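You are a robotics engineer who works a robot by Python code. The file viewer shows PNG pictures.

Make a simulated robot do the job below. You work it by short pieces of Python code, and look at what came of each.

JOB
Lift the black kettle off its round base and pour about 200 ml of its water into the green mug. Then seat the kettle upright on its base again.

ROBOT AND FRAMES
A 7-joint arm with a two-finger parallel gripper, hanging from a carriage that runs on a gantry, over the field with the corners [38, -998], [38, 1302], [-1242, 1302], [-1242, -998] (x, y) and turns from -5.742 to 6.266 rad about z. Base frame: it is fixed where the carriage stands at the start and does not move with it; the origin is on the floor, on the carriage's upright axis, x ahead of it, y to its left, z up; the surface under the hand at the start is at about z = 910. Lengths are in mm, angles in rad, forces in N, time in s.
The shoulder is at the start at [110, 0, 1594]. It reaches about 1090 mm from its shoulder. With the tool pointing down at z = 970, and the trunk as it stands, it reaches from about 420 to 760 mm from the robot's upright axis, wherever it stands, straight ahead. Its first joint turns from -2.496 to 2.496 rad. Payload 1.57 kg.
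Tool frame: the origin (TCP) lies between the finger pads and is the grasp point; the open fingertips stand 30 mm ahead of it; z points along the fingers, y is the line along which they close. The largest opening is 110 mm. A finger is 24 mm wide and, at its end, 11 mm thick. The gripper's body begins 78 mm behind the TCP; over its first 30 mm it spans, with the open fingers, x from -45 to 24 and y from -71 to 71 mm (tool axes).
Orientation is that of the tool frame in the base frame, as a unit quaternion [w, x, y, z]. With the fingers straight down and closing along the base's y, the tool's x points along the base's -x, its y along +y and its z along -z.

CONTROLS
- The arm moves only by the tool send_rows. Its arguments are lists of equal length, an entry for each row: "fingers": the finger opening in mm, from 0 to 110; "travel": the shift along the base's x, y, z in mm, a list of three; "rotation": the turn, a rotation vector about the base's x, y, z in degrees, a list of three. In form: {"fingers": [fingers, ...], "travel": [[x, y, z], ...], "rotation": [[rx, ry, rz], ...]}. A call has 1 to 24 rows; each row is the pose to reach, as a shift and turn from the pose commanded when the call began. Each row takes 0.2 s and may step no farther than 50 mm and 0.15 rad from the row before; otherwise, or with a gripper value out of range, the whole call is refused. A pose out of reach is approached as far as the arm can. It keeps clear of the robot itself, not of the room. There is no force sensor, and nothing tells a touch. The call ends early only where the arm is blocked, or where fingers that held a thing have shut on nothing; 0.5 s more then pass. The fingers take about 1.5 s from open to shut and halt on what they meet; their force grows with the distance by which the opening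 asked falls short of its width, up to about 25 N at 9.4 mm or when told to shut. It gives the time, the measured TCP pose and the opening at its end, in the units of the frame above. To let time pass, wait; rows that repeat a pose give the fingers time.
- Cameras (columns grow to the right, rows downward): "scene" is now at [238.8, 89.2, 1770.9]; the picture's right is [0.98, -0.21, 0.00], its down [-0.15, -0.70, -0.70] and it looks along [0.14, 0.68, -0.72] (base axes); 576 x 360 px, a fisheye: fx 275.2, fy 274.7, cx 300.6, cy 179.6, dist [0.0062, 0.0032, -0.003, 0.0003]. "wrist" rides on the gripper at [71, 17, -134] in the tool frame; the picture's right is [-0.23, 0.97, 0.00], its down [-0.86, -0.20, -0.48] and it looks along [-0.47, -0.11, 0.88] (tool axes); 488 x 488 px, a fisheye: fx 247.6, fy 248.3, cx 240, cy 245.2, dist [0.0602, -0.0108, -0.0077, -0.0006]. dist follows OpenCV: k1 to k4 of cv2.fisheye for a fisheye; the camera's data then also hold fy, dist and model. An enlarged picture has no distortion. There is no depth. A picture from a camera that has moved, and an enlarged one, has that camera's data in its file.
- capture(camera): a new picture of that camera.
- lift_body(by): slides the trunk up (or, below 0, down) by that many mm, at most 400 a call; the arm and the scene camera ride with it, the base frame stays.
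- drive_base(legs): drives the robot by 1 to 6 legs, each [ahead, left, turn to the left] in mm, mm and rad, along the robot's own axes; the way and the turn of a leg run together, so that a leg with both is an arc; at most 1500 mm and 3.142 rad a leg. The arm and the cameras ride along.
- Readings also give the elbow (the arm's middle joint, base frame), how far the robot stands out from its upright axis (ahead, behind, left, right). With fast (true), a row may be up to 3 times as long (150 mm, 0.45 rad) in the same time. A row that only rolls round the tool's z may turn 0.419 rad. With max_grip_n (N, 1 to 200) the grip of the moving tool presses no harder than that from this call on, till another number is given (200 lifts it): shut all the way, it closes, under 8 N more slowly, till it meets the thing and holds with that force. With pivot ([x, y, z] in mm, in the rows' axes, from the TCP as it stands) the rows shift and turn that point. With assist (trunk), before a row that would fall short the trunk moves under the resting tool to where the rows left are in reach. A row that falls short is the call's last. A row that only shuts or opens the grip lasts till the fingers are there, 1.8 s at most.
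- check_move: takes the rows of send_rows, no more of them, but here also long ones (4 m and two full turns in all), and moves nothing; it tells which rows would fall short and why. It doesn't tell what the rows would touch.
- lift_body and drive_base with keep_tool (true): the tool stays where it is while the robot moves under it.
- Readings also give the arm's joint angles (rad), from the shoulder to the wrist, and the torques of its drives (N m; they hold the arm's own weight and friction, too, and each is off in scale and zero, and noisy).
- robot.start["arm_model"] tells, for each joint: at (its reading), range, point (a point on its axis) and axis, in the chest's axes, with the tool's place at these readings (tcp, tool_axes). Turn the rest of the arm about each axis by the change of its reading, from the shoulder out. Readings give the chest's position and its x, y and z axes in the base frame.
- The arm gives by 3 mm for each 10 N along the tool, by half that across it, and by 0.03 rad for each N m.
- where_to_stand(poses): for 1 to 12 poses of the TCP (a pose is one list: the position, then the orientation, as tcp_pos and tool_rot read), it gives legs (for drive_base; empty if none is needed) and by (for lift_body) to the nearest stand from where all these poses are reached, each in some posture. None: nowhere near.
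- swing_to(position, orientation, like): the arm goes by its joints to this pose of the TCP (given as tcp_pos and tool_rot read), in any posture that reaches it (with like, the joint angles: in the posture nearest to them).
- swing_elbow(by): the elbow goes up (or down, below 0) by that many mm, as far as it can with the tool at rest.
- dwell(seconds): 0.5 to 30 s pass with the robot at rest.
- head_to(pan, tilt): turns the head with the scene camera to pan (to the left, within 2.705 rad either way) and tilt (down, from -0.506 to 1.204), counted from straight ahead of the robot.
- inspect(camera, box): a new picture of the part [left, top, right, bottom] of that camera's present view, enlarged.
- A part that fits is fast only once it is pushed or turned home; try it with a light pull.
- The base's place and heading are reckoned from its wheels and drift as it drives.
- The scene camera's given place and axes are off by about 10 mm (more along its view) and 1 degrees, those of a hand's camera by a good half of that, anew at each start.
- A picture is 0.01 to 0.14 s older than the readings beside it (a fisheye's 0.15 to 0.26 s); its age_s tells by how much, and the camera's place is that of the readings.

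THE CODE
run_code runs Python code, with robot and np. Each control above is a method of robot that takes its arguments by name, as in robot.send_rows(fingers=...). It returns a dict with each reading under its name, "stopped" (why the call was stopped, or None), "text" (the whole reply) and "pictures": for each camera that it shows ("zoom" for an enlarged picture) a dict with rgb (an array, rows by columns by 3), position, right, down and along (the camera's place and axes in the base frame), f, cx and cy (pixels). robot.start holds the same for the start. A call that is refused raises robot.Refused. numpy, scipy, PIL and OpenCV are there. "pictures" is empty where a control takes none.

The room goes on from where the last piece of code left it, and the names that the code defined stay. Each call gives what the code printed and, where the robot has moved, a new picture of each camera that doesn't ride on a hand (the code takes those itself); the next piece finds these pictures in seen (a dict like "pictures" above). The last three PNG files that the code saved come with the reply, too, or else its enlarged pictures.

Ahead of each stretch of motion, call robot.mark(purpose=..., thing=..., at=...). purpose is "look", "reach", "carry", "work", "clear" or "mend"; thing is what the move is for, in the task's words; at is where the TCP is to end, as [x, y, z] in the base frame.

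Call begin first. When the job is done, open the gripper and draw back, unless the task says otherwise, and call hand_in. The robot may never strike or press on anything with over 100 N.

Request:
begin()

```text
The code runs in /workdir/runs/start0.
time_s: 0.0
tcp_pos: [456.7, 453.9, 1000.1]
tool_rot: [0.0, 0.001, 1.0, 0.0]
gripper_width: 110.0
joint angles: [-0.021, 0.559, -0.63, -0.126, 0.112, -0.368, 1.229]
joint torques: [-0.24, 10.35, 1.22, 3.39, 0.01, 0.04, -0.03]
elbow: [398.4, 288.3, 1397.4]
trunk travel left (down, up): [-447.0, 148.0]
robot x, y, heading: [-1.4, -1.8, 0.005]
stands out: [514.0, 140.0, 525.0, 100.0]
chest position: [0.5, -0.4, 1509.1]
chest axes: [[1.0, 0.0, 0.0], [0.0, 1.0, 0.0], [0.0, 0.0, 1.0]]
head pan, tilt: [1.363, 0.801]
at 0 s; pictures: scene
```

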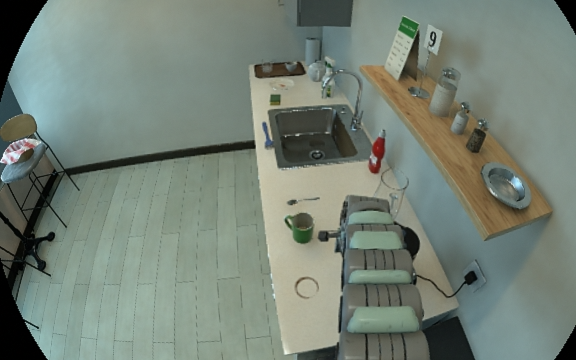

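```python
import json
from PIL import Image
s=robot.start
for k,v in s.items():
    if k!='pictures': print(k, v)
for k,p in s['pictures'].items():
    print(k,{a:b for a,b in p.items() if a!='rgb'})
w=robot.capture(camera='wrist')
p=w['pictures']['wrist']
print({a:b for a,b in p.items() if a!='rgb'})
Image.fromarray(p['rgb']).resize((976,976),Image.LANCZOS).save('w0.png')
z=robot.inspect(camera='scene',box=[250,140,490,360])
print(z['text'])
Image.fromarray(z['pictures']['zoom']['rgb']).save('z0.png')
```

```text
stopped None
text time_s: 0.0
tcp_pos: [456.7, 453.9, 1000.1]
tool_rot: [0.0, 0.001, 1.0, 0.0]
gripper_width: 110.0
joint angles: [-0.021, 0.559, -0.63, -0.126, 0.112, -0.368, 1.229]
joint torques: [-0.24, 10.35, 1.22, 3.39, 0.01, 0.04, -0.03]
elbow: [398.4, 288.3, 1397.4]
trunk travel left (down, up): [-447.0, 148.0]
robot x, y, heading: [-1.4, -1.8, 0.005]
stands out: [514.0, 140.0, 525.0, 100.0]
chest position: [0.5, -0.4, 1509.1]
chest axes: [[1.0, 0.0, 0.0], [0.0, 1.0, 0.0], [0.0, 0.0, 1.0]]
head pan, tilt: [1.363, 0.801]
time_s 0.0
tcp_pos [456.7, 453.9, 1000.1]
tool_rot [0.0, 0.001, 1.0, 0.0]
gripper_width 110.0
joint angles [-0.021, 0.559, -0.63, -0.126, 0.112, -0.368, 1.229]
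joint torques [-0.24, 10.35, 1.22, 3.39, 0.01, 0.04, -0.03]
elbow [398.4, 288.3, 1397.4]
trunk travel left (down, up) [-447.0, 148.0]
robot x, y, heading [-1.4, -1.8, 0.005]
stands out [514.0, 140.0, 525.0, 100.0]
chest position [0.5, -0.4, 1509.1]
chest axes [[1.0, 0.0, 0.0], [0.0, 1.0, 0.0], [0.0, 0.0, 1.0]]
head pan, tilt [1.363, 0.801]
arm_model {'at': [-0.02129, 0.55851, -0.62937, -0.12514, 0.11153, -0.36861, 1.22924], 'range': [[-2.46091, 2.46091], [-0.41888, 0.64577], [-0.62832, 0.62832], [-0.29671, 0.64577], [-2.86234, 2.86234], [-0.68068, 0.68068], [-3.00197, 3.00197]], 'point': [[110.0, 0.0, 85.0], [203.1, 2.0, -83.8], [319.4, 42.8, -71.5], [396.7, 285.8, -111.2], [416.3, 340.6, -140.4], [456.6, 453.7, -276.0], [456.6, 453.7, -336.0]], 'axis': [[0.0, 0.0, -1.0], [0.0641, -2.9993, 0.0], [0.2093, 0.0045, -1.989], [3.8111, -1.1475, 0.3984], [0.3003, 0.8416, -0.4489], [2.8256, -1.0081, 0.0004], [0.0, -0.0004, -1.0]], 'slides': [False, False, False, False, False, False, False], 'tcp': [456.6, 453.6, -509.0], 'tool_axes': [[-1.0, 0.0012, 0.0], [0.0012, 1.0, -0.0004], [0.0, -0.0004, -1.0]]}
scene {'position': array([ 238.8,   89.2, 1770.9]), 'right': array([ 0.9786, -0.2059,  0.    ]), 'down': array([-0.1478, -0.7023, -0.6964]), 'along': array([ 0.1434,  0.6814, -0.7177]), 'f': 275.2, 'cx': 300.6, 'cy': 179.6, 'fy': 274.7, 'dist': array([ 0.0062,  0.0032, -0.003 ,  0.0003]), 'model': 'fisheye', 'age_s': 0.19}
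wrist {'position': array([ 384.6,  471.4, 1132.7]), 'right': array([ 0.2267,  0.974 , -0.0015]), 'down': array([ 0.8557, -0.1984,  0.478 ]), 'along': array([ 0.4653, -0.1098, -0.8783]), 'f': 247.6, 'cx': 240.0, 'cy': 245.2, 'fy': 248.3, 'dist': array([ 0.0602, -0.0108, -0.0077, -0.0006]), 'model': 'fisheye', 'age_s': 0.215}
{'position': array([ 384.6,  471.4, 1132.7]), 'right': array([ 0.2267,  0.974 , -0.0015]), 'down': array([ 0.8557, -0.1984,  0.478 ]), 'along': array([ 0.4653, -0.1098, -0.8783]), 'f': 247.6, 'cx': 240.0, 'cy': 245.2, 'fy': 248.3, 'dist': array([ 0.0602, -0.0108, -0.0077, -0.0006]), 'model': 'fisheye', 'age_s': 0.215}
1.72 times; it has an f, cx and cy of its own
at 0 s; pictures: w0.png, z0.png
```

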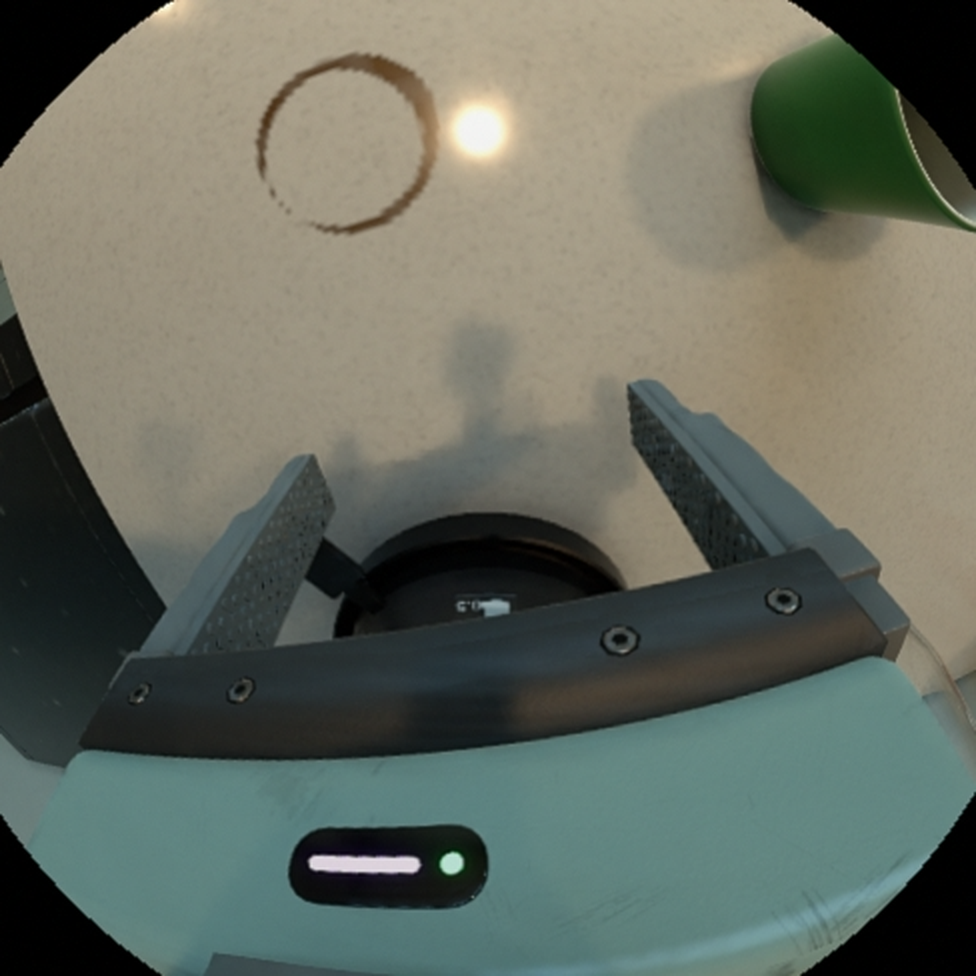

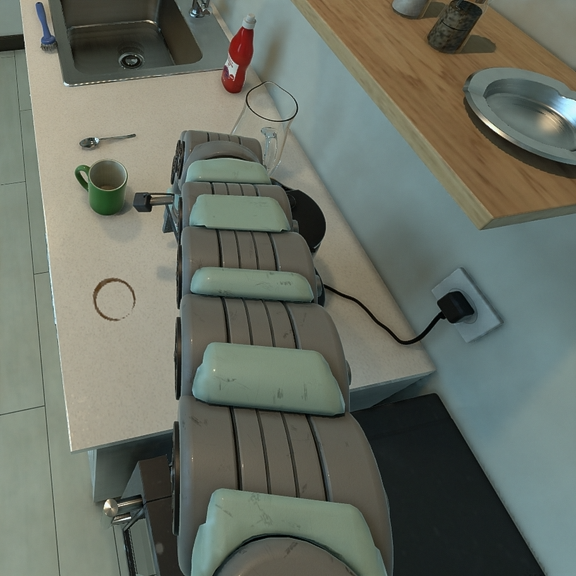

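```python
import cv2
from scipy.spatial.transform import Rotation as Rot
def ray(p,u,v):
    if p.get('model')=='fisheye':
        K=np.array([[p['f'],0,p['cx']],[0,p['fy'],p['cy']],[0,0,1.]])
        x=(u-p['cx'])/p['f']; y=(v-p['cy'])/p['fy']
        td=np.hypot(x,y); k=p['dist']; t=td
        for _ in range(30):
            t=td/(1+k[0]*t**2+k[1]*t**4+k[2]*t**6+k[3]*t**8)
        d=np.array([np.sin(t)*x/max(td,1e-9),np.sin(t)*y/max(td,1e-9),np.cos(t)])
    else:
        d=np.array([(u-p['cx'])/p['f'],(v-p['cy'])/p.get('fy',p['f']),1.])
    r=d[0]*np.array(p['right'])+d[1]*np.array(p['down'])+d[2]*np.array(p['along'])
    return r/np.linalg.norm(r)
def onz(p,u,v,z):
    r=ray(p,u,v); o=np.array(p['position']); return o+r*(z-o[2])/r[2]
def proj(p,P):
    P=np.atleast_2d(np.array(P,float))-np.array(p['position'])
    x=P@np.array(p['right']); y=P@np.array(p['down']); zz=P@np.array(p['along'])
    if p.get('model')=='fisheye':
        r=np.hypot(x,y); t=np.arctan2(r,zz); k=p['dist']
        td=t*(1+k[0]*t**2+k[1]*t**4+k[2]*t**6+k[3]*t**8)
        return np.c_[p['cx']+p['f']*td*x/np.maximum(r,1e-9),p['cy']+p['fy']*td*y/np.maximum(r,1e-9)]
    return np.c_[p['cx']+p['f']*x/zz,p['cy']+p.get('fy',p['f'])*y/zz]
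def tri(obs):
    A=np.zeros((3,3));b=np.zeros(3)
    for p,u,v in obs:
        r=ray(p,u,v);M=np.eye(3)-np.outer(r,r);A+=M;b+=M@np.array(p['position'])
    X=np.linalg.solve(A,b)
    return X,[float(np.linalg.norm(np.cross(X-np.array(p['position']),ray(p,u,v)))) for p,u,v in obs]
def meta(p): return {a:b for a,b in p.items() if a!='rgb'}
def zoom(cam,box,name=None):
    z=robot.inspect(camera=cam,box=box)['pictures']['zoom']
    if name: Image.fromarray(z['rgb']).save(name)
    return z
np.set_printoptions(precision=3,suppress=True)
S0=robot.start['pictures']['scene']; W0=p; Z0=z['pictures']['zoom']
Zm=zoom('scene',[275,200,330,255],'zm.png')
Zk=zoom('scene',[370,205,450,285],'zk.png')
Wk=zoom('wrist',[140,200,330,390],'wk.png')
print(meta(Zm),Zm['rgb'].shape)
print('ring',onz(S0,307,287,910),onz(W0,174,72,910))
print('mug base',onz(Z0,107,203,910))
print('base front', onz(W0,240,256,910),onz(W0,167,315,910),onz(W0,314,295,910))
for uv in [(70,451),(436,370),(25,0)]: print(onz(Z0,*uv,910))
```

```text
{'position': array([ 238.8,   89.2, 1770.9]), 'right': array([ 0.979, -0.206,  0.   ]), 'down': array([-0.148, -0.702, -0.696]), 'along': array([ 0.143,  0.681, -0.718]), 'f': 2148.8, 'cx': 272.2, 'cy': -95.7, 'age_s': 0.19} (576, 576, 3)
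ring [330.082 421.004 910.   ] [329.183 427.004 910.   ]
mug base [359.385 617.19  910.   ]
base front [515.114 440.642 910.   ] [580.217 329.608 910.   ] [588.499 514.498 910.   ]
[215.689 213.769 910.   ]
[820.106 196.863 910.   ]
[ 261.375 1409.737  910.   ]
at 0 s; pictures: zm.png, zk.png, wk.png
```

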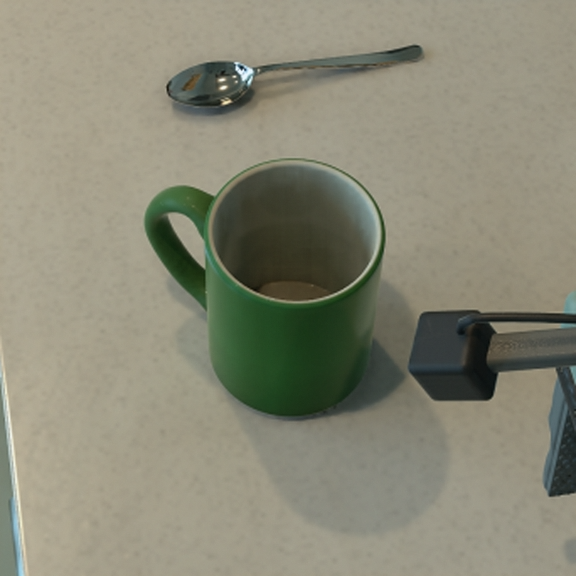

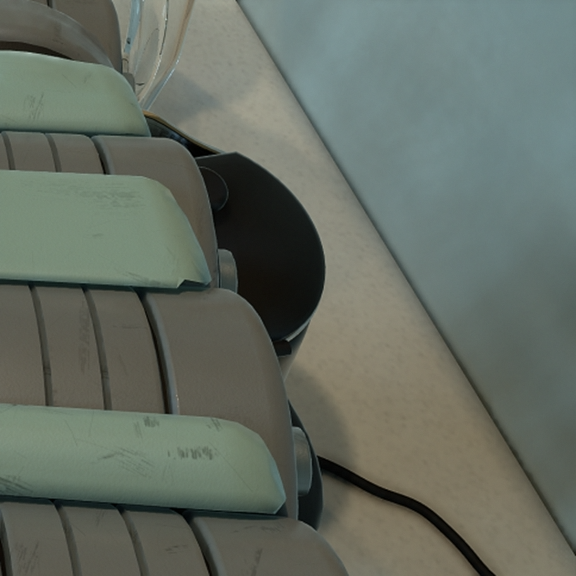

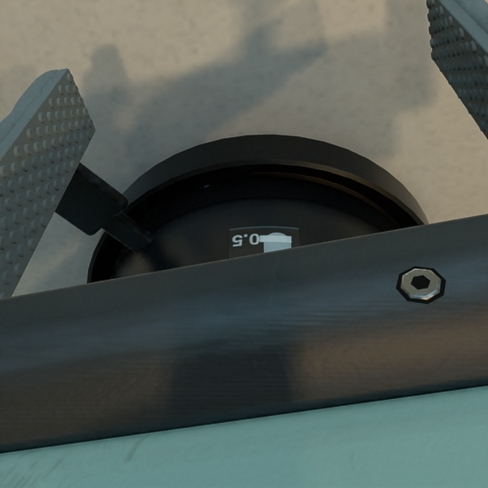

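```python
def fitc(P):
    P=np.array(P)[:,:2];A=np.c_[2*P,np.ones(len(P))];s=np.linalg.lstsq(A,(P**2).sum(1),rcond=None)[0]
    r=np.sqrt(s[2]+s[0]**2+s[1]**2);return s[:2],r,np.std(np.linalg.norm(P-s[:2],axis=1))
print(fitc([onz(Wk,u,v,910) for u,v in [(125,191),(160,163),(200,145),(260,134),(320,141),(370,163),(410,194),(427,222)]]))
for zz in (930,945,960):
    print(zz,[onz(Wk,u,v,zz) for u,v in [(148,243),(112,216),(68,186)]])
for zz in (1050,1080,1110,1140):
    print(zz,fitc([onz(Zk,u,v,zz) for u,v in [(237,153),(275,177),(305,211),(323,255),(322,290),(305,322),(285,338)]]), onz(Zk,237,153,zz), onz(Zk,208,188,zz+15))
for zz in (990,1000,1010,1020):
    print(zz,fitc([onz(Zm,u,v,zz) for u,v in [(205,232),(222,187),(260,163),(295,158),(335,167),(370,196),(385,235),(370,277),(335,301),(295,307),(255,298),(220,272)]]))
print(fitc([onz(Zm,u,v,910) for u,v in [(211,366),(230,393),(260,411),(290,416),(320,411),(350,392),(367,366)]]))
```

```text
(array([606.829, 423.503]), np.float64(92.77570389510606), np.float64(0.3589827175103159))
930 [array([551.457, 377.404, 930.   ]), array([531.739, 366.214, 930.   ]), array([510.756, 352.761, 930.   ])]
945 [array([539.109, 384.36 , 945.   ]), array([520.851, 373.998, 945.   ]), array([501.421, 361.54 , 945.   ])]
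960 [array([526.762, 391.316, 960.   ]), array([509.962, 381.782, 960.   ]), array([492.085, 370.32 , 960.   ])]
1050 (array([636.488, 442.719]), np.float64(64.94869932219906), np.float64(0.14557450136426797)) [ 683.449  487.306 1050.   ] [ 648.006  461.735 1065.   ]
1080 (array([619.939, 428.008]), np.float64(62.24588203870897), np.float64(0.13951646968036402)) [ 664.945  470.739 1080.   ] [ 630.615  445.903 1095.   ]
1110 (array([603.389, 413.296]), np.float64(59.5430647552218), np.float64(0.13345843799645818)) [ 646.441  454.172 1110.   ] [ 613.224  430.07  1125.   ]
1140 (array([586.839, 398.584]), np.float64(56.8402474717354), np.float64(0.12740040631252503)) [ 627.937  437.605 1140.   ] [ 595.833  414.238 1155.   ]
990 (array([363.284, 632.199]), np.float64(39.80186361804035), np.float64(0.5474256713118846))
1000 (array([361.69 , 625.246]), np.float64(39.29217142162974), np.float64(0.5404154821543501))
1010 (array([360.096, 618.292]), np.float64(38.78247922521384), np.float64(0.5334052929968003))
1020 (array([358.502, 611.339]), np.float64(38.272787028799286), np.float64(0.5263951038392364))
(array([359.707, 625.681]), np.float64(37.82713630647715), np.float64(0.136328566828516))
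at 0 s; pictures: none, as the robot has not moved
```

```python
from scipy.optimize import least_squares
AM=robot.start['arm_model']
q0=np.array(AM['at']);RG=np.array(AM['range']);PT=np.array(AM['point']);AX=np.array(AM['axis'])
T0=np.array(AM['tcp']);R0=np.array(AM['tool_axes']).T
def fk(q,full=False):
    R=np.eye(3);t=np.zeros(3);pts=[]
    for i in range(7):
        pts.append(R@PT[i]+t)
        Ri=Rot.from_rotvec(AX[i]*(q[i]-q0[i])).as_matrix()
        t=t+R@(PT[i]-Ri@PT[i]);R=R@Ri
    if full: return R@T0+t,R@R0,np.array(pts)
    return R@T0+t,R@R0
def toolR(az,down,roll=0):
    a=np.radians(az);d=np.radians(down)
    z=np.array([np.cos(a)*np.cos(d),np.sin(a)*np.cos(d),-np.sin(d)])
    y=np.array([-np.sin(a),np.cos(a),0]);x=np.cross(y,z)
    return np.c_[x,y,z]@Rot.from_euler('z',roll,degrees=True).as_matrix()
def quat(R):
    q=Rot.from_matrix(R).as_quat();return [float(q[3]),float(q[0]),float(q[1]),float(q[2])]
def Rq(q): return Rot.from_quat([q[1],q[2],q[3],q[0]]).as_matrix()
def ik(P,R,stand,qi,w=0.5):
    bx,by,h,cz=stand
    Rb=Rot.from_euler('z',h).as_matrix()
    Pl=Rb.T@(np.array(P)-[bx,by,cz]);Rl=Rb.T@R
    def f(q):
        p,r=fk(q)
        return np.r_[p-Pl,300*Rot.from_matrix(r@Rl.T).as_rotvec(),w*(q-qi)*np.linalg.norm(AX,axis=1), 0.5*((q-RG.mean(1))/(np.diff(RG,axis=1)[:,0]/2))**3]
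    s=least_squares(f,np.clip(qi,RG[:,0]+1e-4,RG[:,1]-1e-4),bounds=(RG[:,0],RG[:,1]),max_nfev=60)
    return s.x,np.linalg.norm(s.fun[:6])
print(fk(np.zeros(7),True))
K=np.array([605,420.]);az=41;dv=np.array([np.cos(np.radians(az)),np.sin(np.radians(az))])
poses=[[*(K-dv*230),1080,*quat(toolR(az,20))],[*(K-dv*110),1030,*quat(toolR(az,20))],[*(K-dv*110),1100,*quat(toolR(az,20))],
[360,400,1080,*quat(toolR(85,20))],[350,470,1150,*quat(toolR(85,80))],[350,500,1170,*quat(toolR(85,100))]]
print(robot.where_to_stand(poses=[[float(a) for a in p] for p in poses])['text'])
```

```text
(array([  88.002,   38.224, -921.436]), array([[-1.   ,  0.   ,  0.001],
       [ 0.   ,  1.   , -0.   ],
       [-0.001, -0.   , -1.   ]]), array([[ 110.   ,    0.   ,   85.   ],
       [ 203.121,    0.018,  -83.8  ],
       [ 203.105,   38.323, -201.589],
       [ 155.023,   38.298, -455.141],
       [ 155.073,   38.243, -520.255],
       [  87.855,   38.281, -688.436],
       [  87.91 ,   38.28 , -748.436]]))
legs: []
by: 100.0
at 0 s; pictures: scene
```

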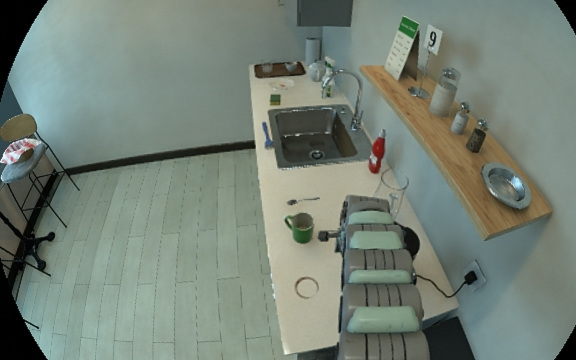

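```python
from scipy.spatial.transform import Slerp
def interp(keys,n=4):
    out=[]
    for (P0,Ra),(P1,Rb) in zip(keys[:-1],keys[1:]):
        sl=Slerp([0,1],Rot.from_matrix([Ra,Rb]))
        for t in np.linspace(0,1,n+1)[1:]:
            out.append((np.array(P0)*(1-t)+np.array(P1)*t,sl(t).as_matrix()))
    return out
keys=[([456.7,453.9,1000.1],toolR(0,90))]+[(p[:3],Rq(p[3:])) for p in poses]
def run(keys,stand,qs,verbose=False,n=4):
    q=qs.copy();worst=0;mg=1
    for i,(P,R) in enumerate(interp(keys,n)):
        q,e=ik(P,R,stand,q)
        m=np.min(np.minimum(q-RG[:,0],RG[:,1]-q)*np.linalg.norm(AX,axis=1))
        worst=max(worst,e);mg=min(mg,m)
        if verbose and i%n==n-1:
            pts=fk(q,True)[2]@Rot.from_euler('z',stand[2]).as_matrix().T+[stand[0],stand[1],stand[3]]
            print(np.round(P),q,round(e,1),'elbow',np.round(pts[3]),'wrist',np.round(pts[5]))
    return worst,mg
for st in [(0,0,0,1509),(0,0,0,1609),(-200,0,0,1509),(-200,200,0,1509),(-200,400,0,1509),(-100,-200,0.7,1509)]:
    print(st);print(run(keys,st,q0,True))
```

```text
(0, 0, 0, 1509)
[ 431.  269. 1080.] [ 2.461 -0.05   0.05  -0.297 -0.233  0.002 -3.002] 88.8 elbow [ 126.   -4. 1066.] wrist [ 302.  162. 1077.]
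[ 522.  348. 1030.] [ 2.218 -0.109 -0.095 -0.266 -0.365  0.07  -2.564] 0.0 elbow [ 221.    4. 1093.] wrist [ 357.  204. 1110.]
[ 522.  348. 1100.] [ 2.403 -0.134  0.025 -0.297 -0.178  0.121 -3.002] 10.4 elbow [ 198.   46. 1102.] wrist [ 361.  212. 1173.]
[ 360.  400. 1080.] [ 1.344  0.089 -0.616 -0.297  0.014 -0.043 -1.828] 32.4 elbow [ 403.  -35. 1217.] wrist [ 374.  196. 1147.]
[ 350.  470. 1150.] [ 0.962 -0.144 -0.628 -0.233  1.016  0.508 -3.002] 34.7 elbow [ 321.  187. 1267.] wrist [ 318.  405. 1373.]
[ 350.  500. 1170.] [ 0.814 -0.194 -0.628 -0.173  0.886  0.581 -3.002] 98.6 elbow [ 276.  232. 1288.] wrist [ 289.  452. 1389.]
(np.float64(109.52638751729201), np.float64(2.220431544139119e-16))
(0, 0, 0, 1609)
[ 431.  269. 1080.] [-0.624  0.221 -0.1   -0.297 -2.862 -0.681  3.002] 172.0 elbow [ 286.  236. 1207.] wrist [230. 209. 972.]
[ 522.  348. 1030.] [-0.596  0.298 -0.111 -0.297 -2.862 -0.554  3.002] 105.9 elbow [ 345.  273. 1259.] wrist [ 332.  282. 1017.]
[ 522.  348. 1100.] [ 0.65   0.201 -0.628 -0.297 -2.862 -0.4    2.097] 102.9 elbow [ 410.  123. 1336.] wrist [ 395.  304. 1175.]
[ 360.  400. 1080.] [ 2.461 -0.106 -0.047 -0.297 -1.86  -0.291 -1.367] 11.7 elbow [ 202.   -5. 1189.] wrist [ 349.  184. 1149.]
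[ 350.  470. 1150.] [ 1.612 -0.302 -0.243 -0.254 -2.785 -0.598 -0.212] 0.0 elbow [ 275.  199. 1352.] wrist [ 346.  430. 1379.]
[ 350.  500. 1170.] [ 0.978 -0.363 -0.523 -0.088 -2.782 -0.578 -0.282] 46.7 elbow [ 242.  265. 1454.] wrist [ 329.  487. 1408.]
(np.float64(172.03408125076558), np.float64(2.220431544139119e-16))
(-200, 0, 0, 1509)
[ 431.  269. 1080.] [ 0.523  0.489 -0.628 -0.297  0.039  0.309 -0.113] 44.9 elbow [ 295.  100. 1357.] wrist [ 290.  132. 1116.]
[ 522.  348. 1030.] [ 0.261  0.478 -0.462 -0.226 -0.025  0.212 -0.103] 0.0 elbow [ 314.  141. 1340.] wrist [ 357.  204. 1110.]
[ 522.  348. 1100.] [ 0.19   0.573 -0.504 -0.287  0.074  0.237  0.096] 0.0 elbow [ 302.  182. 1415.] wrist [ 357.  204. 1180.]
[ 360.  400. 1080.] [ 0.303  0.545 -0.628 -0.297 -0.675  0.308  0.318] 2.5 elbow [ 272.  180. 1390.] wrist [ 343.  182. 1158.]
[ 350.  470. 1150.] [ 0.054  0.646 -0.628 -0.187 -2.595  0.291  2.52 ] 17.2 elbow [ 218.  263. 1451.] wrist [ 362.  445. 1377.]
[ 350.  500. 1170.] [-0.282  0.646 -0.432 -0.218 -2.862  0.356  2.606] 27.3 elbow [ 205.  326. 1481.] wrist [ 342.  511. 1405.]
(np.float64(49.45795782358585), np.float64(2.220431544139119e-16))
(-200, 200, 0, 1509)
[ 431.  269. 1080.] [ 1.055  0.456 -0.628 -0.297 -0.615  0.313  0.039] 65.7 elbow [ 289.   98. 1339.] wrist [ 309.  109. 1097.]
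[ 522.  348. 1030.] [ 0.69   0.486 -0.536 -0.281 -0.386  0.274  0.054] 0.0 elbow [ 327.  194. 1350.] wrist [ 357.  204. 1110.]
[ 522.  348. 1100.] [ 0.705  0.565 -0.628 -0.297 -0.279  0.284  0.246] 17.2 elbow [ 315.  223. 1402.] wrist [ 370.  202. 1166.]
[ 360.  400. 1080.] [ 0.801  0.491 -0.628 -0.297 -1.229  0.349  0.331] 41.2 elbow [ 308.  191. 1358.] wrist [ 380.  179. 1127.]
[ 350.  470. 1150.] [ 0.307  0.646 -0.628 -0.23  -2.449  0.315  2.097] 108.2 elbow [ 274.  378. 1451.] wrist [ 462.  487. 1342.]
[ 350.  500. 1170.] [ 0.206  0.646 -0.628 -0.178 -2.832  0.426  2.512] 59.8 elbow [ 254.  414. 1451.] wrist [ 412.  587. 1385.]
(np.float64(108.69515224436975), np.float64(2.220431544139119e-16))
(-200, 400, 0, 1509)
[ 431.  269. 1080.] [ 1.706  0.489 -0.628 -0.297  1.796 -0.344 -2.799] 10.2 elbow [ 149.   82. 1357.] wrist [ 272.  118. 1151.]
[ 522.  348. 1030.] [ 1.56   0.332 -0.54  -0.164  1.264 -0.238 -2.406] 0.0 elbow [ 175.  137. 1256.] wrist [ 357.  204. 1110.]
[ 522.  348. 1100.] [ 1.401  0.526 -0.628 -0.297  2.114 -0.335 -2.784] 6.3 elbow [ 234.  162. 1379.] wrist [ 361.  200. 1175.]
[ 360.  400. 1080.] [ 1.479  0.496 -0.612 -0.234  1.184 -0.439 -2.508] 0.0 elbow [ 212.  134. 1360.] wrist [ 341.  182. 1160.]
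[ 350.  470. 1150.] [-0.256  0.646  0.286 -0.297 -0.038 -0.307 -1.736] 123.6 elbow [ 341.  411. 1499.] wrist [ 446.  422. 1281.]
[ 350.  500. 1170.] [-0.451  0.646  0.14  -0.297 -0.41  -0.338 -1.004] 123.0 elbow [ 327.  566. 1510.] wrist [ 437.  582. 1294.]
(np.float64(128.8502849471589), np.float64(2.220431544139119e-16))
(-100, -200, 0.7, 1509)
[ 431.  269. 1080.] [ 1.12   0.294 -0.628 -0.297 -2.862 -0.439  2.426] 98.5 elbow [ 294.   39. 1263.] wrist [ 282.  191. 1075.]
[ 522.  348. 1030.] [ 1.055  0.359 -0.628 -0.251 -2.793 -0.315  2.526] 0.0 elbow [ 309.   49. 1290.] wrist [ 357.  204. 1110.]
[ 522.  348. 1100.] [ 0.854  0.485 -0.628 -0.297 -2.657 -0.325  2.871] 34.8 elbow [ 306.  104. 1355.] wrist [ 376.  220. 1154.]
[ 360.  400. 1080.] [ 0.677  0.46  -0.628 -0.297 -2.862 -0.282  2.712] 137.0 elbow [ 254.  157. 1341.] wrist [ 277.  292. 1140.]
[ 350.  470. 1150.] [ 0.402  0.598 -0.494 -0.161 -2.86   0.298  2.789] 0.0 elbow [ 250.  214. 1435.] wrist [ 346.  430. 1379.]
[ 350.  500. 1170.] [ 0.146  0.636 -0.351 -0.213 -2.862  0.341  2.734] 70.9 elbow [ 221.  255. 1483.] wrist [ 331.  459. 1412.]
(np.float64(136.95082359374933), np.float64(2.220431544139119e-16))
at 0 s; pictures: none, as the robot has not moved
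```

```python
print([onz(Zk,u,v,1105) for u,v in [(237,153),(195,156),(288,343),(290,354),(277,356)]])
print('gauge',onz(Wk,265,240,985))
def onx(p,u,v,x):
    r=ray(p,u,v); o=np.array(p['position']); return o+r*(x-o[0])/r[0]
print('wall',onz(Zk,238,0,910),onz(Zk,575,525,910))
c=onx(S0,552,211,822);print('shelf wall corner',c)
print([onz(S0,u,v,c[2]) for u,v in [(486,236),(360,66),(390,66)]])
print('pitcher',onz(Z0,255,175,910))
Zp=zoom('scene',[355,150,435,230],'zp.png')
Zq=zoom('scene',[392,235,432,275],'zq.png')
Image.fromarray(S0['rgb']).resize((1440,900),Image.LANCZOS).save('s0.png')
```

```text
[array([ 649.525,  456.933, 1105.   ]), array([ 627.367,  459.72 , 1105.   ]), array([ 621.438,  354.985, 1105.   ]), array([ 619.536,  349.754, 1105.   ]), array([ 613.088,  350.094, 1105.   ])]
gauge [514.162 443.56  985.   ]
wall [835.039 685.938 910.   ] [834.47  300.407 910.   ]
shelf wall corner [ 822.     216.723 1420.684]
[array([ 592.575,  223.798, 1420.684]), array([ 614.406,  902.924, 1420.684]), array([ 729.057,  900.134, 1420.684])]
pitcher [694.902 619.734 910.   ]
at 0 s; pictures: zp.png, zq.png, s0.png
```

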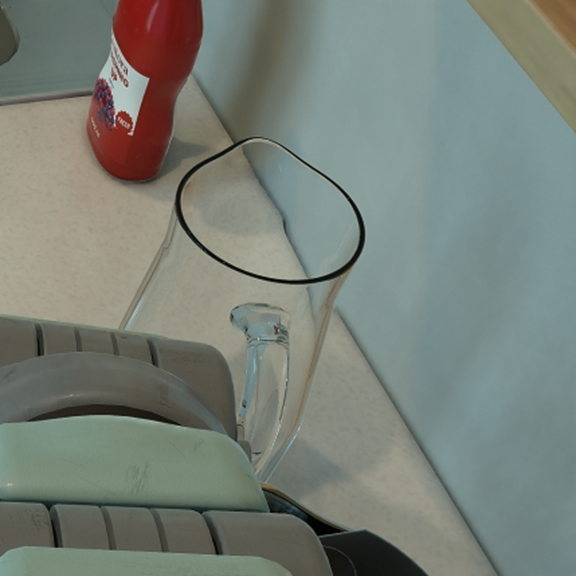

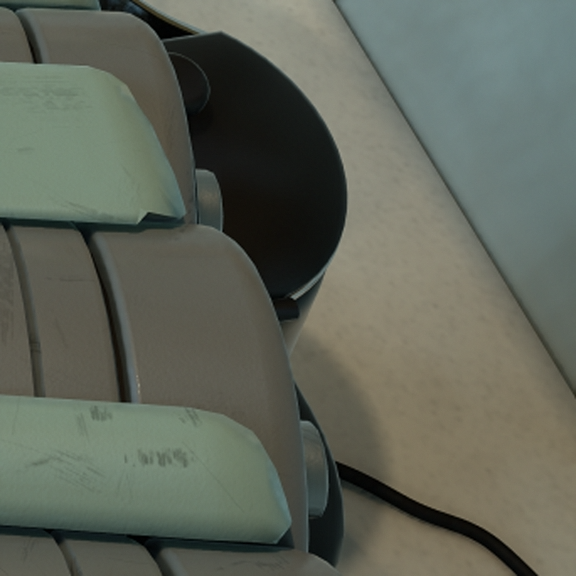

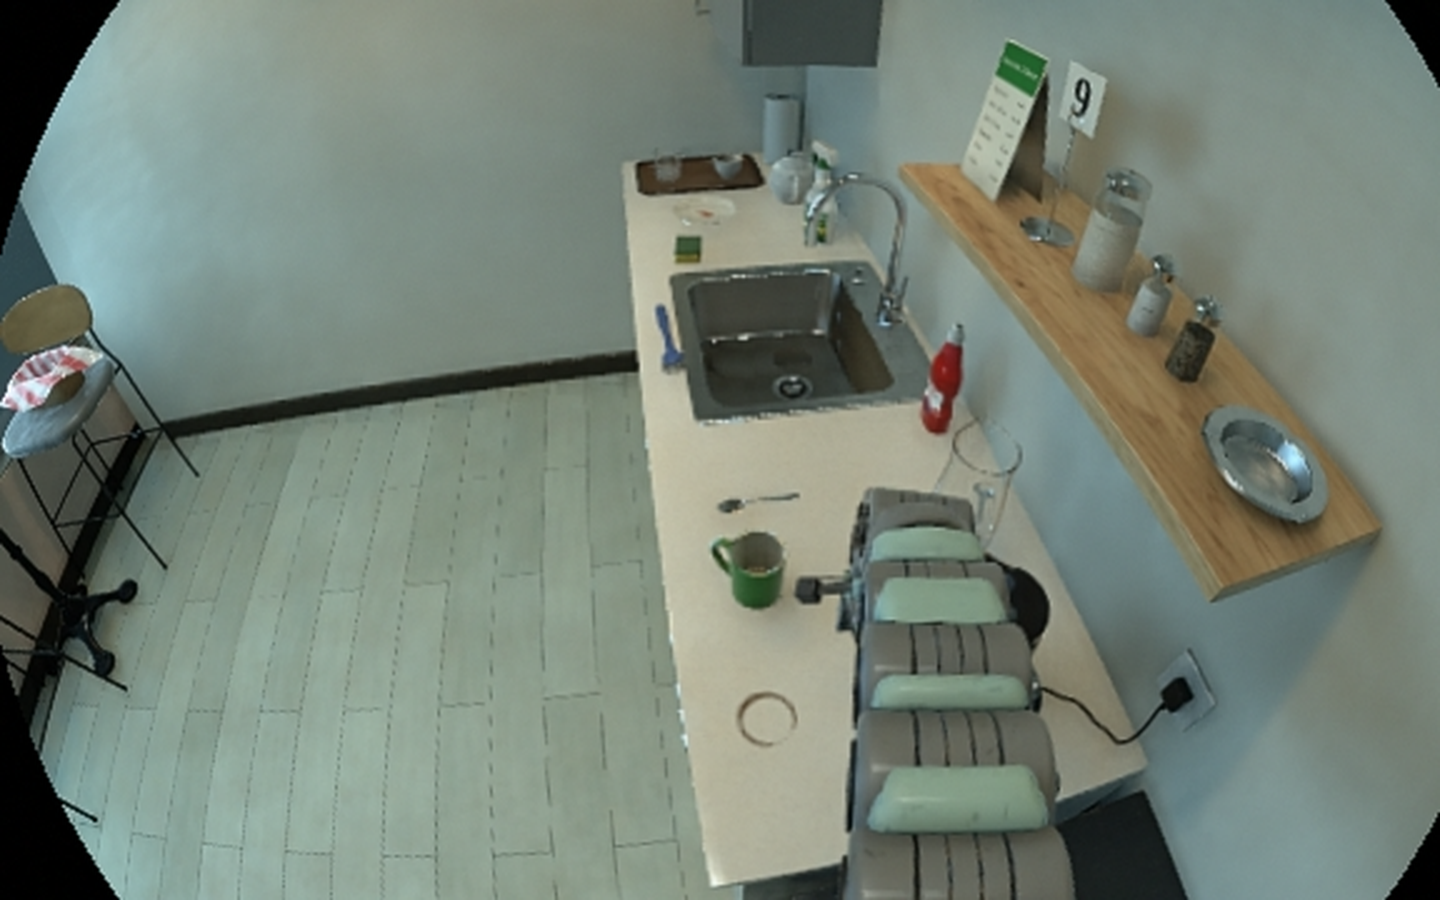

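```python
import time
NA=np.linalg.norm(AX,axis=1);UA=AX/NA[:,None]
SK=[np.array([[0,-a[2],a[1]],[a[2],0,-a[0]],[-a[1],a[0],0]]) for a in UA];SK2=[s@s for s in SK]
MID=RG.mean(1);HALF=np.diff(RG,axis=1)[:,0]/2
def fkb(Q):
    N=len(Q);R=np.tile(np.eye(3),(N,1,1));t=np.zeros((N,3));pts=[];axs=[]
    for i in range(7):
        pts.append(R@PT[i]+t);axs.append(R@AX[i])
        a=NA[i]*(Q[:,i]-q0[i]);Ri=np.eye(3)+np.sin(a)[:,None,None]*SK[i]+(1-np.cos(a))[:,None,None]*SK2[i]
        t=t+np.einsum('nij,nj->ni',R,PT[i]-Ri@PT[i]);R=R@Ri
    P=R@T0+t;pts=np.stack(pts,1);axs=np.stack(axs,1)
    J=np.concatenate([np.cross(axs,P[:,None]-pts),300*axs],2).transpose(0,2,1)
    return P,R@R0,J,pts
def ikb(Pl,Rl,Q,it=40,cen=0.15):
    Q=Q.copy()
    for k in range(it):
        P,R,J,_=fkb(Q)
        e=np.c_[Pl-P,300*Rot.from_matrix(Rl@R.transpose(0,2,1)).as_rotvec()]
        n=np.linalg.norm(e,axis=1,keepdims=True);e2=e*np.minimum(1,80/np.maximum(n,1e-9))
        u=(Q-MID)/HALF
        W=HALF*np.sqrt(np.clip(1-u**2,0.003,1))
        Jw=J*W[:,None,:]
        Ji=Jw.transpose(0,2,1)@np.linalg.inv(Jw@Jw.transpose(0,2,1)+25*np.eye(6))
        g=-cen*u**3*(k<it-5)
        d=np.einsum('nij,nj->ni',Ji,e2-np.einsum('nij,nj->ni',Jw,g))+g
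        d*=np.minimum(1,0.3/np.maximum(np.abs(d).max(1,keepdims=True),1e-9))
        Q=np.clip(Q+d*W,RG[:,0],RG[:,1])
    return Q,n[:,0]
def dvec(az): return np.array([np.cos(np.radians(az)),np.sin(np.radians(az)),0])
def mkpath(azp,d0=10):
    K3=np.array([605,420,0.]);G=K3-dvec(82)*105+[0,0,1050];Rg=toolR(82,d0)
    lip=Rg.T@(K3+dvec(82)*80+[0,0,1105]-G)
    ks=[(G-Rg[:,2]*90,Rg),(G,Rg),(G+[0,0,50],Rg)]
    M=np.array([360,625,0.])
    for t,zl,back in [(0,1155,60),(30,1090,30),(60,1045,20),(85,1030,15)]:
        R=toolR(azp,d0+t);ks.append((M-dvec(azp)*back+[0,0,zl]-R@lip,R))
    return ks
t0=time.time()
grid=np.array([(x,y,z) for x in (-300,-200,-100,0,35) for y in range(-500,801,100) for z in (1510,1580,1645)],float)
rng=np.random.default_rng(0);NS=6
res={}
for azp in (82,110,135):
    ks=mkpath(azp);path=[ks[0]]+interp(ks,3)
    B=np.repeat(grid,NS,0);Q=MID+HALF*rng.uniform(-.7,.7,(len(B),7));Q[::NS]=q0
    worst=np.zeros(len(B));um=np.zeros(len(B));Qs=[]
    for i,(P,R) in enumerate(path):
        Q,e=ikb(P-B,R[None],Q,it=60 if i==0 else 12)
        worst=np.maximum(worst,e);um=np.maximum(um,np.abs((Q-MID)/HALF).max(1));Qs.append(Q)
    Qs=np.array(Qs);sc=um+worst*0.05
    print(azp,time.time()-t0)
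    done=set()
    for j in np.argsort(sc):
        if tuple(B[j]) in done: continue
        done.add(tuple(B[j]));print(B[j],round(um[j],2),round(worst[j],1),Qs[3,j],Qs[-1,j])
        if len(done)>9:break
```

```text
82 1.7334532737731934
[  35. -100. 1645.] 0.93 0.0 [ 0.025  0.175 -0.102  0.105  1.404 -0.397 -2.155] [-1.331  0.521  0.083 -0.    -0.022 -0.549 -0.266]
[   0. -100. 1645.] 0.91 0.4 [-0.116  0.249 -0.031 -0.003  1.644 -0.403 -2.4  ] [-1.048  0.5   -0.086  0.041 -0.031 -0.583 -0.216]
[   0.    0. 1645.] 0.97 0.0 [ 0.18   0.182 -0.069  0.112  1.34  -0.463 -2.121] [-1.799  0.471  0.474  0.063  0.084 -0.601 -0.563]
[  35.    0. 1645.] 0.98 0.0 [ 0.058  0.144 -0.009  0.166  1.441 -0.469 -2.028] [-1.904  0.443  0.51   0.091  0.169 -0.625 -0.496]
[-100.    0. 1580.] 0.98 0.0 [ 0.073  0.316 -0.024 -0.016  1.479 -0.454 -2.239] [-1.458  0.555  0.34   0.014 -0.114 -0.59  -0.667]
[   0.  100. 1645.] 0.99 0.0 [-0.216  0.21   0.083  0.061 -1.442  0.449  0.905] [-1.735  0.262  0.486  0.17  -2.547  0.596  2.736]
[   0. -100. 1510.] 0.99 0.0 [-0.301  0.185  0.078  0.27   1.491 -0.408 -1.43 ] [-1.279  0.599  0.077 -0.007 -0.063 -0.617 -0.317]
[  35.  100. 1645.] 1.0 0.0 [-0.388  0.163  0.154  0.107 -1.279  0.44   0.986] [-1.766  0.242  0.478  0.203 -2.496  0.614  2.863]
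[   0.  200. 1645.] 1.0 0.0 [ 0.08   0.229  0.048  0.027 -1.643  0.501  0.8  ] [-1.541  0.161  0.494  0.31  -2.278  0.648  2.961]
[-100.  100. 1580.] 1.0 0.0 [ 0.042  0.303 -0.042  0.001 -1.654  0.435  0.939] [-1.503  0.378  0.445  0.118 -2.859  0.604  2.423]
110 3.407137632369995
[  35.  100. 1645.] 0.91 0.0 [-0.388  0.163  0.154  0.107 -1.279  0.44   0.986] [-1.727  0.264  0.479  0.172 -2.592  0.589  2.246]
[   0.  200. 1645.] 0.91 0.0 [ 0.081  0.229  0.048  0.027 -1.644  0.5    0.8  ] [-1.548  0.175  0.516  0.269 -2.339  0.621  2.32 ]
[  35.  200. 1645.] 0.92 0.0 [-0.143  0.19   0.151  0.06  -1.436  0.513  0.853] [-1.597  0.151  0.523  0.298 -2.268  0.628  2.467]
[  35.  300. 1645.] 0.93 0.0 [ 0.278  0.282  0.066 -0.087 -1.82   0.535  0.467] [-1.354  0.074  0.544  0.403 -2.091  0.629  2.601]
[   0.  100. 1645.] 0.93 0.0 [-0.217  0.21   0.083  0.061 -1.442  0.449  0.905] [-1.667  0.289  0.47   0.145 -2.664  0.572  2.134]
[  35.  100. 1580.] 0.94 0.0 [-0.553  0.114  0.255  0.204 -1.131  0.401  1.288] [-1.752  0.309  0.52   0.176 -2.645  0.638  2.194]
[   0.    0. 1645.] 0.96 0.0 [ 0.181  0.182 -0.069  0.112  1.339 -0.463 -2.121] [-1.676  0.487  0.419  0.046  0.004 -0.575 -1.081]
[-100.    0. 1580.] 0.96 0.0 [ 0.073  0.316 -0.024 -0.016  1.479 -0.454 -2.239] [-1.29   0.557  0.248  0.006 -0.127 -0.574 -1.14 ]
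[  35.    0. 1645.] 0.96 0.0 [ 0.016  0.146  0.011  0.163  1.485 -0.467 -2.032] [-1.798  0.47   0.466  0.065  0.055 -0.592 -1.042]
[   0.  200. 1580.] 0.98 0.0 [-0.2    0.183  0.197  0.141 -1.376  0.507  1.174] [-1.605  0.213  0.586  0.264 -2.292  0.668  2.292]
135 5.064997434616089
[   0.  200. 1580.] 0.96 0.0 [-0.2    0.183  0.196  0.141 -1.377  0.507  1.174] [-1.558  0.255  0.549  0.234 -2.473  0.652  1.708]
[  35.  100. 1580.] 0.97 0.0 [-0.552  0.114  0.255  0.204 -1.132  0.401  1.288] [-1.682  0.343  0.484  0.15  -2.777  0.609  1.671]
[  35.  200. 1580.] 0.98 0.0 [-0.302  0.135  0.248  0.178 -1.232  0.489  1.22 ] [-1.622  0.225  0.569  0.261 -2.361  0.661  1.858]
[   0.  300. 1580.] 0.98 0.0 [ 0.119  0.229  0.14   0.086 -1.616  0.575  1.018] [-1.359  0.163  0.598  0.341 -2.126  0.669  1.897]
[  35.  300. 1580.] 0.99 0.0 [-0.132  0.31   0.28  -0.122 -1.667  0.596  0.459] [-1.385  0.141  0.608  0.378 -2.032  0.672  2.076]
[  35.  100. 1510.] 1.0 14.8 [-0.541  0.093  0.297  0.287 -1.157  0.372  1.57 ] [-1.629  0.399  0.469  0.17  -2.862  0.669  1.613]
[   0.  100. 1580.] 1.0 17.1 [-0.477  0.164  0.225  0.16  -1.233  0.43   1.239] [-1.608  0.366  0.464  0.127 -2.85   0.589  1.583]
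[   0.  200. 1645.] 0.92 32.0 [ 0.72   0.299 -0.264 -0.16  -1.896  0.387  0.408] [-1.525  0.21   0.498  0.233 -2.463  0.601  1.754]
[   0.    0. 1510.] 1.0 32.0 [-0.176  0.16   0.139  0.291  1.622 -0.461 -1.448] [-0.258  0.601 -0.548  0.053  0.142 -0.645 -0.969]
[  35.  200. 1510.] 1.0 32.6 [-0.334  0.108  0.312  0.264 -1.139  0.458  1.499] [-1.708  0.292  0.628  0.232 -2.454  0.681  1.717]
at 0 s; pictures: none, as the robot has not moved
```

```python
robot.mark(purpose='reach',thing='black kettle',at=[575,215,1060])
st=robot.lift_body(by=135)
print(st['text'])
def cur(): return np.array(st['tcp_pos']),Rq(st['tool_rot'])
def rows(path,fing,base=None):
    P0,Ra=base if base is not None else cur()
    if np.isscalar(fing): fing=[fing]*len(path)
    return dict(fingers=[float(f) for f in fing],travel=[[float(a) for a in (np.array(P)-P0)] for P,R in path],
      rotation=[[float(a) for a in Rot.from_matrix(R@Ra.T).as_rotvec(degrees=True)] for P,R in path])
def steps(path,base=None):
    pp=[base if base is not None else cur()]+list(path)
    return max(np.linalg.norm(a[0]-b[0]) for a,b in zip(pp[:-1],pp[1:])),max(Rot.from_matrix(a[1]@b[1].T).magnitude() for a,b in zip(pp[:-1],pp[1:]))
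def bez(C,t):
    C=np.array(C,float)
    while len(C)>1: C=C[:-1]*(1-t)+C[1:]*t
    return C[0]
P0,Ra=cur()
C=[[*P0,0,90],[430,330,1120,15,60],[450,200,1090,50,25],[575,205,1065,82,12]]
full=[(c[:3],toolR(c[3],c[4])) for c in [bez(C,t) for t in np.linspace(0,1,21)[1:]]]
print(steps(full));print(robot.check_move(**rows(full,110))['text'])
for P,R in full[1::2]: print(P)
```

```text
time_s: 2.3
tcp_pos: [457.0, 455.0, 1134.7]
tool_rot: [0.0, 0.001, 1.0, 0.0]
gripper_width: 110.0
joint angles: [-0.024, 0.559, -0.628, -0.126, 0.113, -0.367, 1.229]
joint torques: [0.09, 9.91, 0.92, 2.77, 0.15, -0.04, -0.01]
elbow: [396.8, 286.9, 1534.9]
trunk travel left (down, up): [-582.0, 13.0]
robot x, y, heading: [-1.4, -1.8, 0.005]
stands out: [514.0, 140.0, 525.0, 100.0]
chest position: [-0.3, 0.8, 1643.4]
chest axes: [[1.0, 0.0, 0.0], [0.0, 1.0, 0.0], [0.0, 0.0, 1.0]]
head pan, tilt: [1.363, 0.801]
(np.float64(19.269154595691518), 0.10640974856634876)
would fall short: row 1, 2, 3, 4, 5, 6, 7, 8, 9, 10, 11, 12, 13, 14, 15, 16, 17, 18, 19, 20 (row 1: joint 2, 3 at its end (1 is at the shoulder); short by 6.0 mm and 0.017 rad; another posture of the arm reaches the last pose; with assist the robot looks for a place from which the rows are in reach)
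[ 450.368  417.49  1129.851]
[ 446.904  380.52  1124.206]
[ 446.956  344.93  1117.887]
[ 450.872  311.56  1111.015]
[ 459.     281.25  1103.713]
[ 471.688  254.84  1096.101]
[ 489.284  233.17  1088.302]
[ 512.136  217.08  1080.438]
[ 540.592  207.41  1072.63 ]
[ 575.  205. 1065.]
at 2 s; pictures: scene
```

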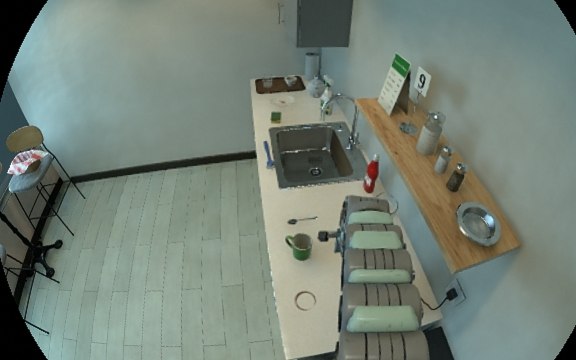

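```python
S1=seen['scene']
W1=robot.capture(camera='wrist')['pictures']['wrist']
Image.fromarray(W1['rgb']).resize((976,976),Image.LANCZOS).save('w1.png')
W1k=zoom('wrist',[130,165,330,365],'wk.png')
W1m=zoom('wrist',[320,60,440,180],'wm.png')
```

```text
at 2 s; pictures: w1.png, wk.png, wm.png
```

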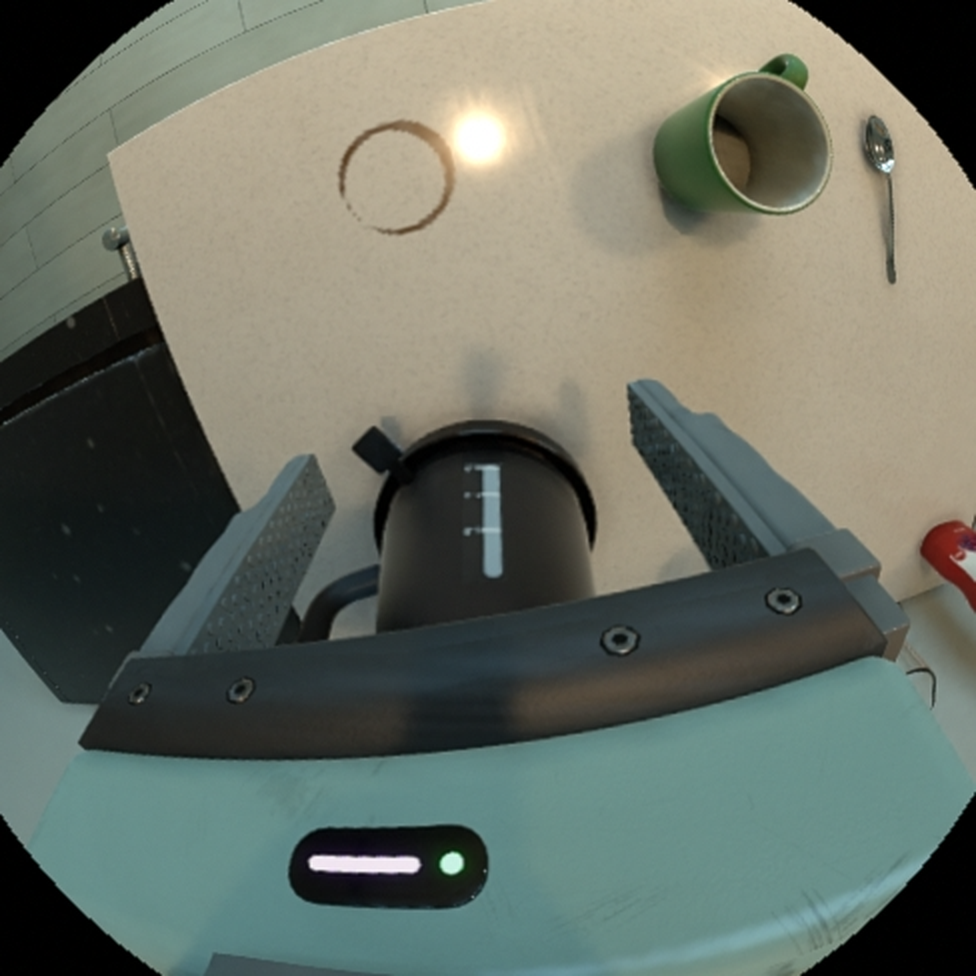

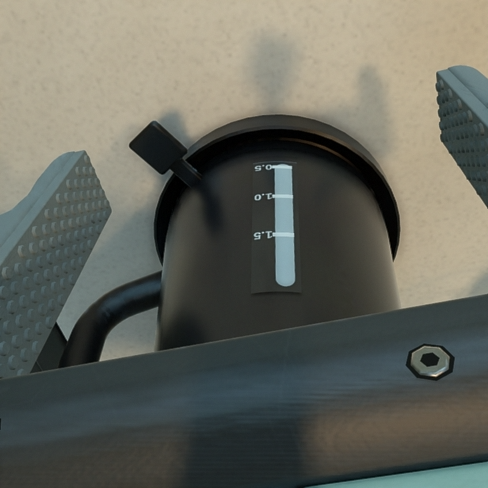

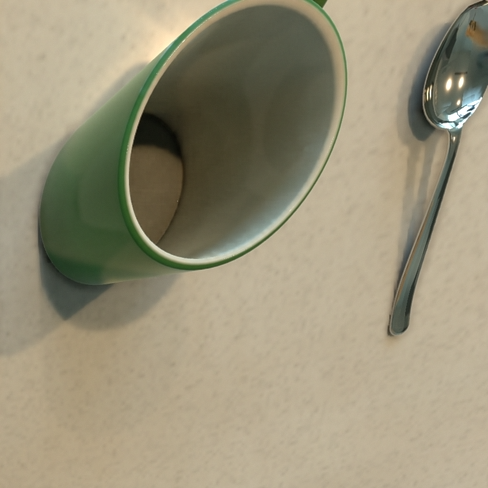

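```python
qc=np.array(st['joint angles']);CH=np.array(st['chest position'])
def ik1(P,R,qi,ch=None,it=60):
    Q,e=ikb((np.array(P)-(CH if ch is None else ch))[None],R[None],np.array(qi,float)[None],it=it);return Q[0],e[0]
for P,R in [([440,250,1110],toolR(42,35)),([460,230,1110],toolR(50,30))]:
  for qi in ([0.18,0.18,-0.07,0.11,1.34,-0.46,-2.1],[-0.2,0.21,0.08,0.06,-1.44,0.45,0.9],[0.8,0.3,-0.5,-0.15,0,0.3,0.5],[0.8,0.3,-0.5,-0.15,1.5,-0.3,-1]):
    q,e=ik1(P,R,qi);print(P,q,round(e,1))
    if e<2:
        Q=np.linspace(qc,q,7);Pp,Rr,_,pts=fkb(Q)
        for a,b,c in zip(Pp,Rr,pts): print('   ',np.round(a+CH),np.round(b[:,2],2),'wrist',np.round(c[5]+CH),'elb',np.round(c[3]+CH))
```

```text
[440, 250, 1110] [-0.3   -0.061  0.014  0.546  0.407 -0.371 -0.422] 0.0
    [ 456.  455. 1134.] [ 0.  0. -1.] wrist [ 456.  455. 1367.] elb [ 396.  287. 1533.]
    [ 457.  585. 1154.] [-0.14  0.41 -0.9 ] wrist [ 488.  489. 1364.] elb [ 415.  280. 1463.]
    [ 511.  621. 1154.] [-0.07  0.67 -0.73] wrist [ 527.  464. 1325.] elb [ 403.  262. 1376.]
    [ 564.  568. 1114.] [ 0.13  0.76 -0.63] wrist [ 533.  391. 1262.] elb [ 355.  228. 1288.]
    [ 572.  456. 1068.] [ 0.36  0.71 -0.61] wrist [ 489.  291. 1210.] elb [ 275.  176. 1221.]
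    [ 526.  334. 1060.] [ 0.52  0.6  -0.6 ] wrist [ 403.  194. 1201.] elb [ 177.  107. 1190.]
    [ 440.  250. 1110.] [ 0.61  0.55 -0.57] wrist [ 298.  122. 1244.] elb [  80.   24. 1203.]
[440, 250, 1110] [-0.101 -0.081 -0.252  0.411 -2.792  0.248  2.023] 0.0
    [ 456.  455. 1134.] [ 0.  0. -1.] wrist [ 456.  455. 1367.] elb [ 396.  287. 1533.]
    [ 560.  576. 1149.] [ 0.3   0.44 -0.85] wrist [ 490.  473. 1346.] elb [ 403.  280. 1465.]
    [ 663.  593. 1191.] [ 0.6   0.63 -0.5 ] wrist [ 524.  448. 1308.] elb [ 384.  267. 1389.]
    [ 713.  516. 1213.] [ 0.78  0.6  -0.18] wrist [ 531.  378. 1255.] elb [ 335.  249. 1317.]
    [ 679.  416. 1203.] [ 0.81  0.58 -0.04] wrist [ 489.  281. 1212.] elb [ 259.  225. 1262.]
    [ 579.  335. 1163.] [ 0.75  0.63 -0.18] wrist [ 403.  188. 1205.] elb [ 163.  194. 1234.]
    [ 440.  250. 1110.] [ 0.61  0.55 -0.57] wrist [ 298.  122. 1244.] elb [  58.  157. 1242.]
[440, 250, 1110] [ 2.371 -0.014 -0.019 -0.297 -0.039  0.187 -3.002] 156.8
[440, 250, 1110] [ 2.373 -0.015 -0.019 -0.297 -0.038  0.186 -3.002] 151.7
[460, 230, 1110] [-0.313 -0.042  0.221  0.505  0.872 -0.292 -0.464] 0.0
    [ 456.  455. 1134.] [ 0.  0. -1.] wrist [ 456.  455. 1367.] elb [ 396.  287. 1533.]
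    [ 479.  580. 1152.] [-0.14  0.45 -0.88] wrist [ 512.  476. 1357.] elb [ 430.  273. 1462.]
    [ 561.  598. 1141.] [-0.02  0.72 -0.7 ] wrist [ 566.  430. 1303.] elb [ 429.  241. 1368.]
    [ 629.  514. 1091.] [ 0.23  0.77 -0.59] wrist [ 574.  335. 1229.] elb [ 386.  189. 1275.]
    [ 634.  381. 1049.] [ 0.47  0.69 -0.56] wrist [ 525.  221. 1179.] elb [ 309.  116. 1209.]
    [ 574.  271. 1058.] [ 0.59  0.62 -0.52] wrist [ 437.  127. 1180.] elb [ 216.   28. 1189.]
    [ 460.  230. 1110.] [ 0.56  0.66 -0.5 ] wrist [ 330.   75. 1226.] elb [ 133.  -65. 1221.]
[460, 230, 1110] [-0.288 -0.044 -0.042  0.407 -2.399  0.238  2.133] 0.0
    [ 456.  455. 1134.] [ 0.  0. -1.] wrist [ 456.  455. 1367.] elb [ 396.  287. 1533.]
    [ 571.  571. 1145.] [ 0.29  0.43 -0.86] wrist [ 504.  471. 1345.] elb [ 412.  282. 1466.]
    [ 688.  571. 1163.] [ 0.6   0.58 -0.55] wrist [ 547.  437. 1292.] elb [ 400.  266. 1383.]
    [ 742.  479. 1165.] [ 0.81  0.54 -0.25] wrist [ 555.  354. 1223.] elb [ 356.  238. 1299.]
    [ 705.  373. 1158.] [ 0.83  0.55 -0.08] wrist [ 511.  245. 1175.] elb [ 281.  193. 1232.]
    [ 599.  298. 1139.] [ 0.73  0.67 -0.16] wrist [ 429.  143. 1177.] elb [ 187.  132. 1195.]
    [ 460.  230. 1110.] [ 0.56  0.66 -0.5 ] wrist [ 330.   75. 1227.] elb [  90.   57. 1199.]
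[460, 230, 1110] [ 2.177  0.019 -0.194 -0.297  0.276  0.114 -3.002] 137.5
[460, 230, 1110] [ 2.178  0.02  -0.193 -0.297  0.276  0.114 -3.002] 138.5
at 2 s; pictures: none, as the robot has not moved
```

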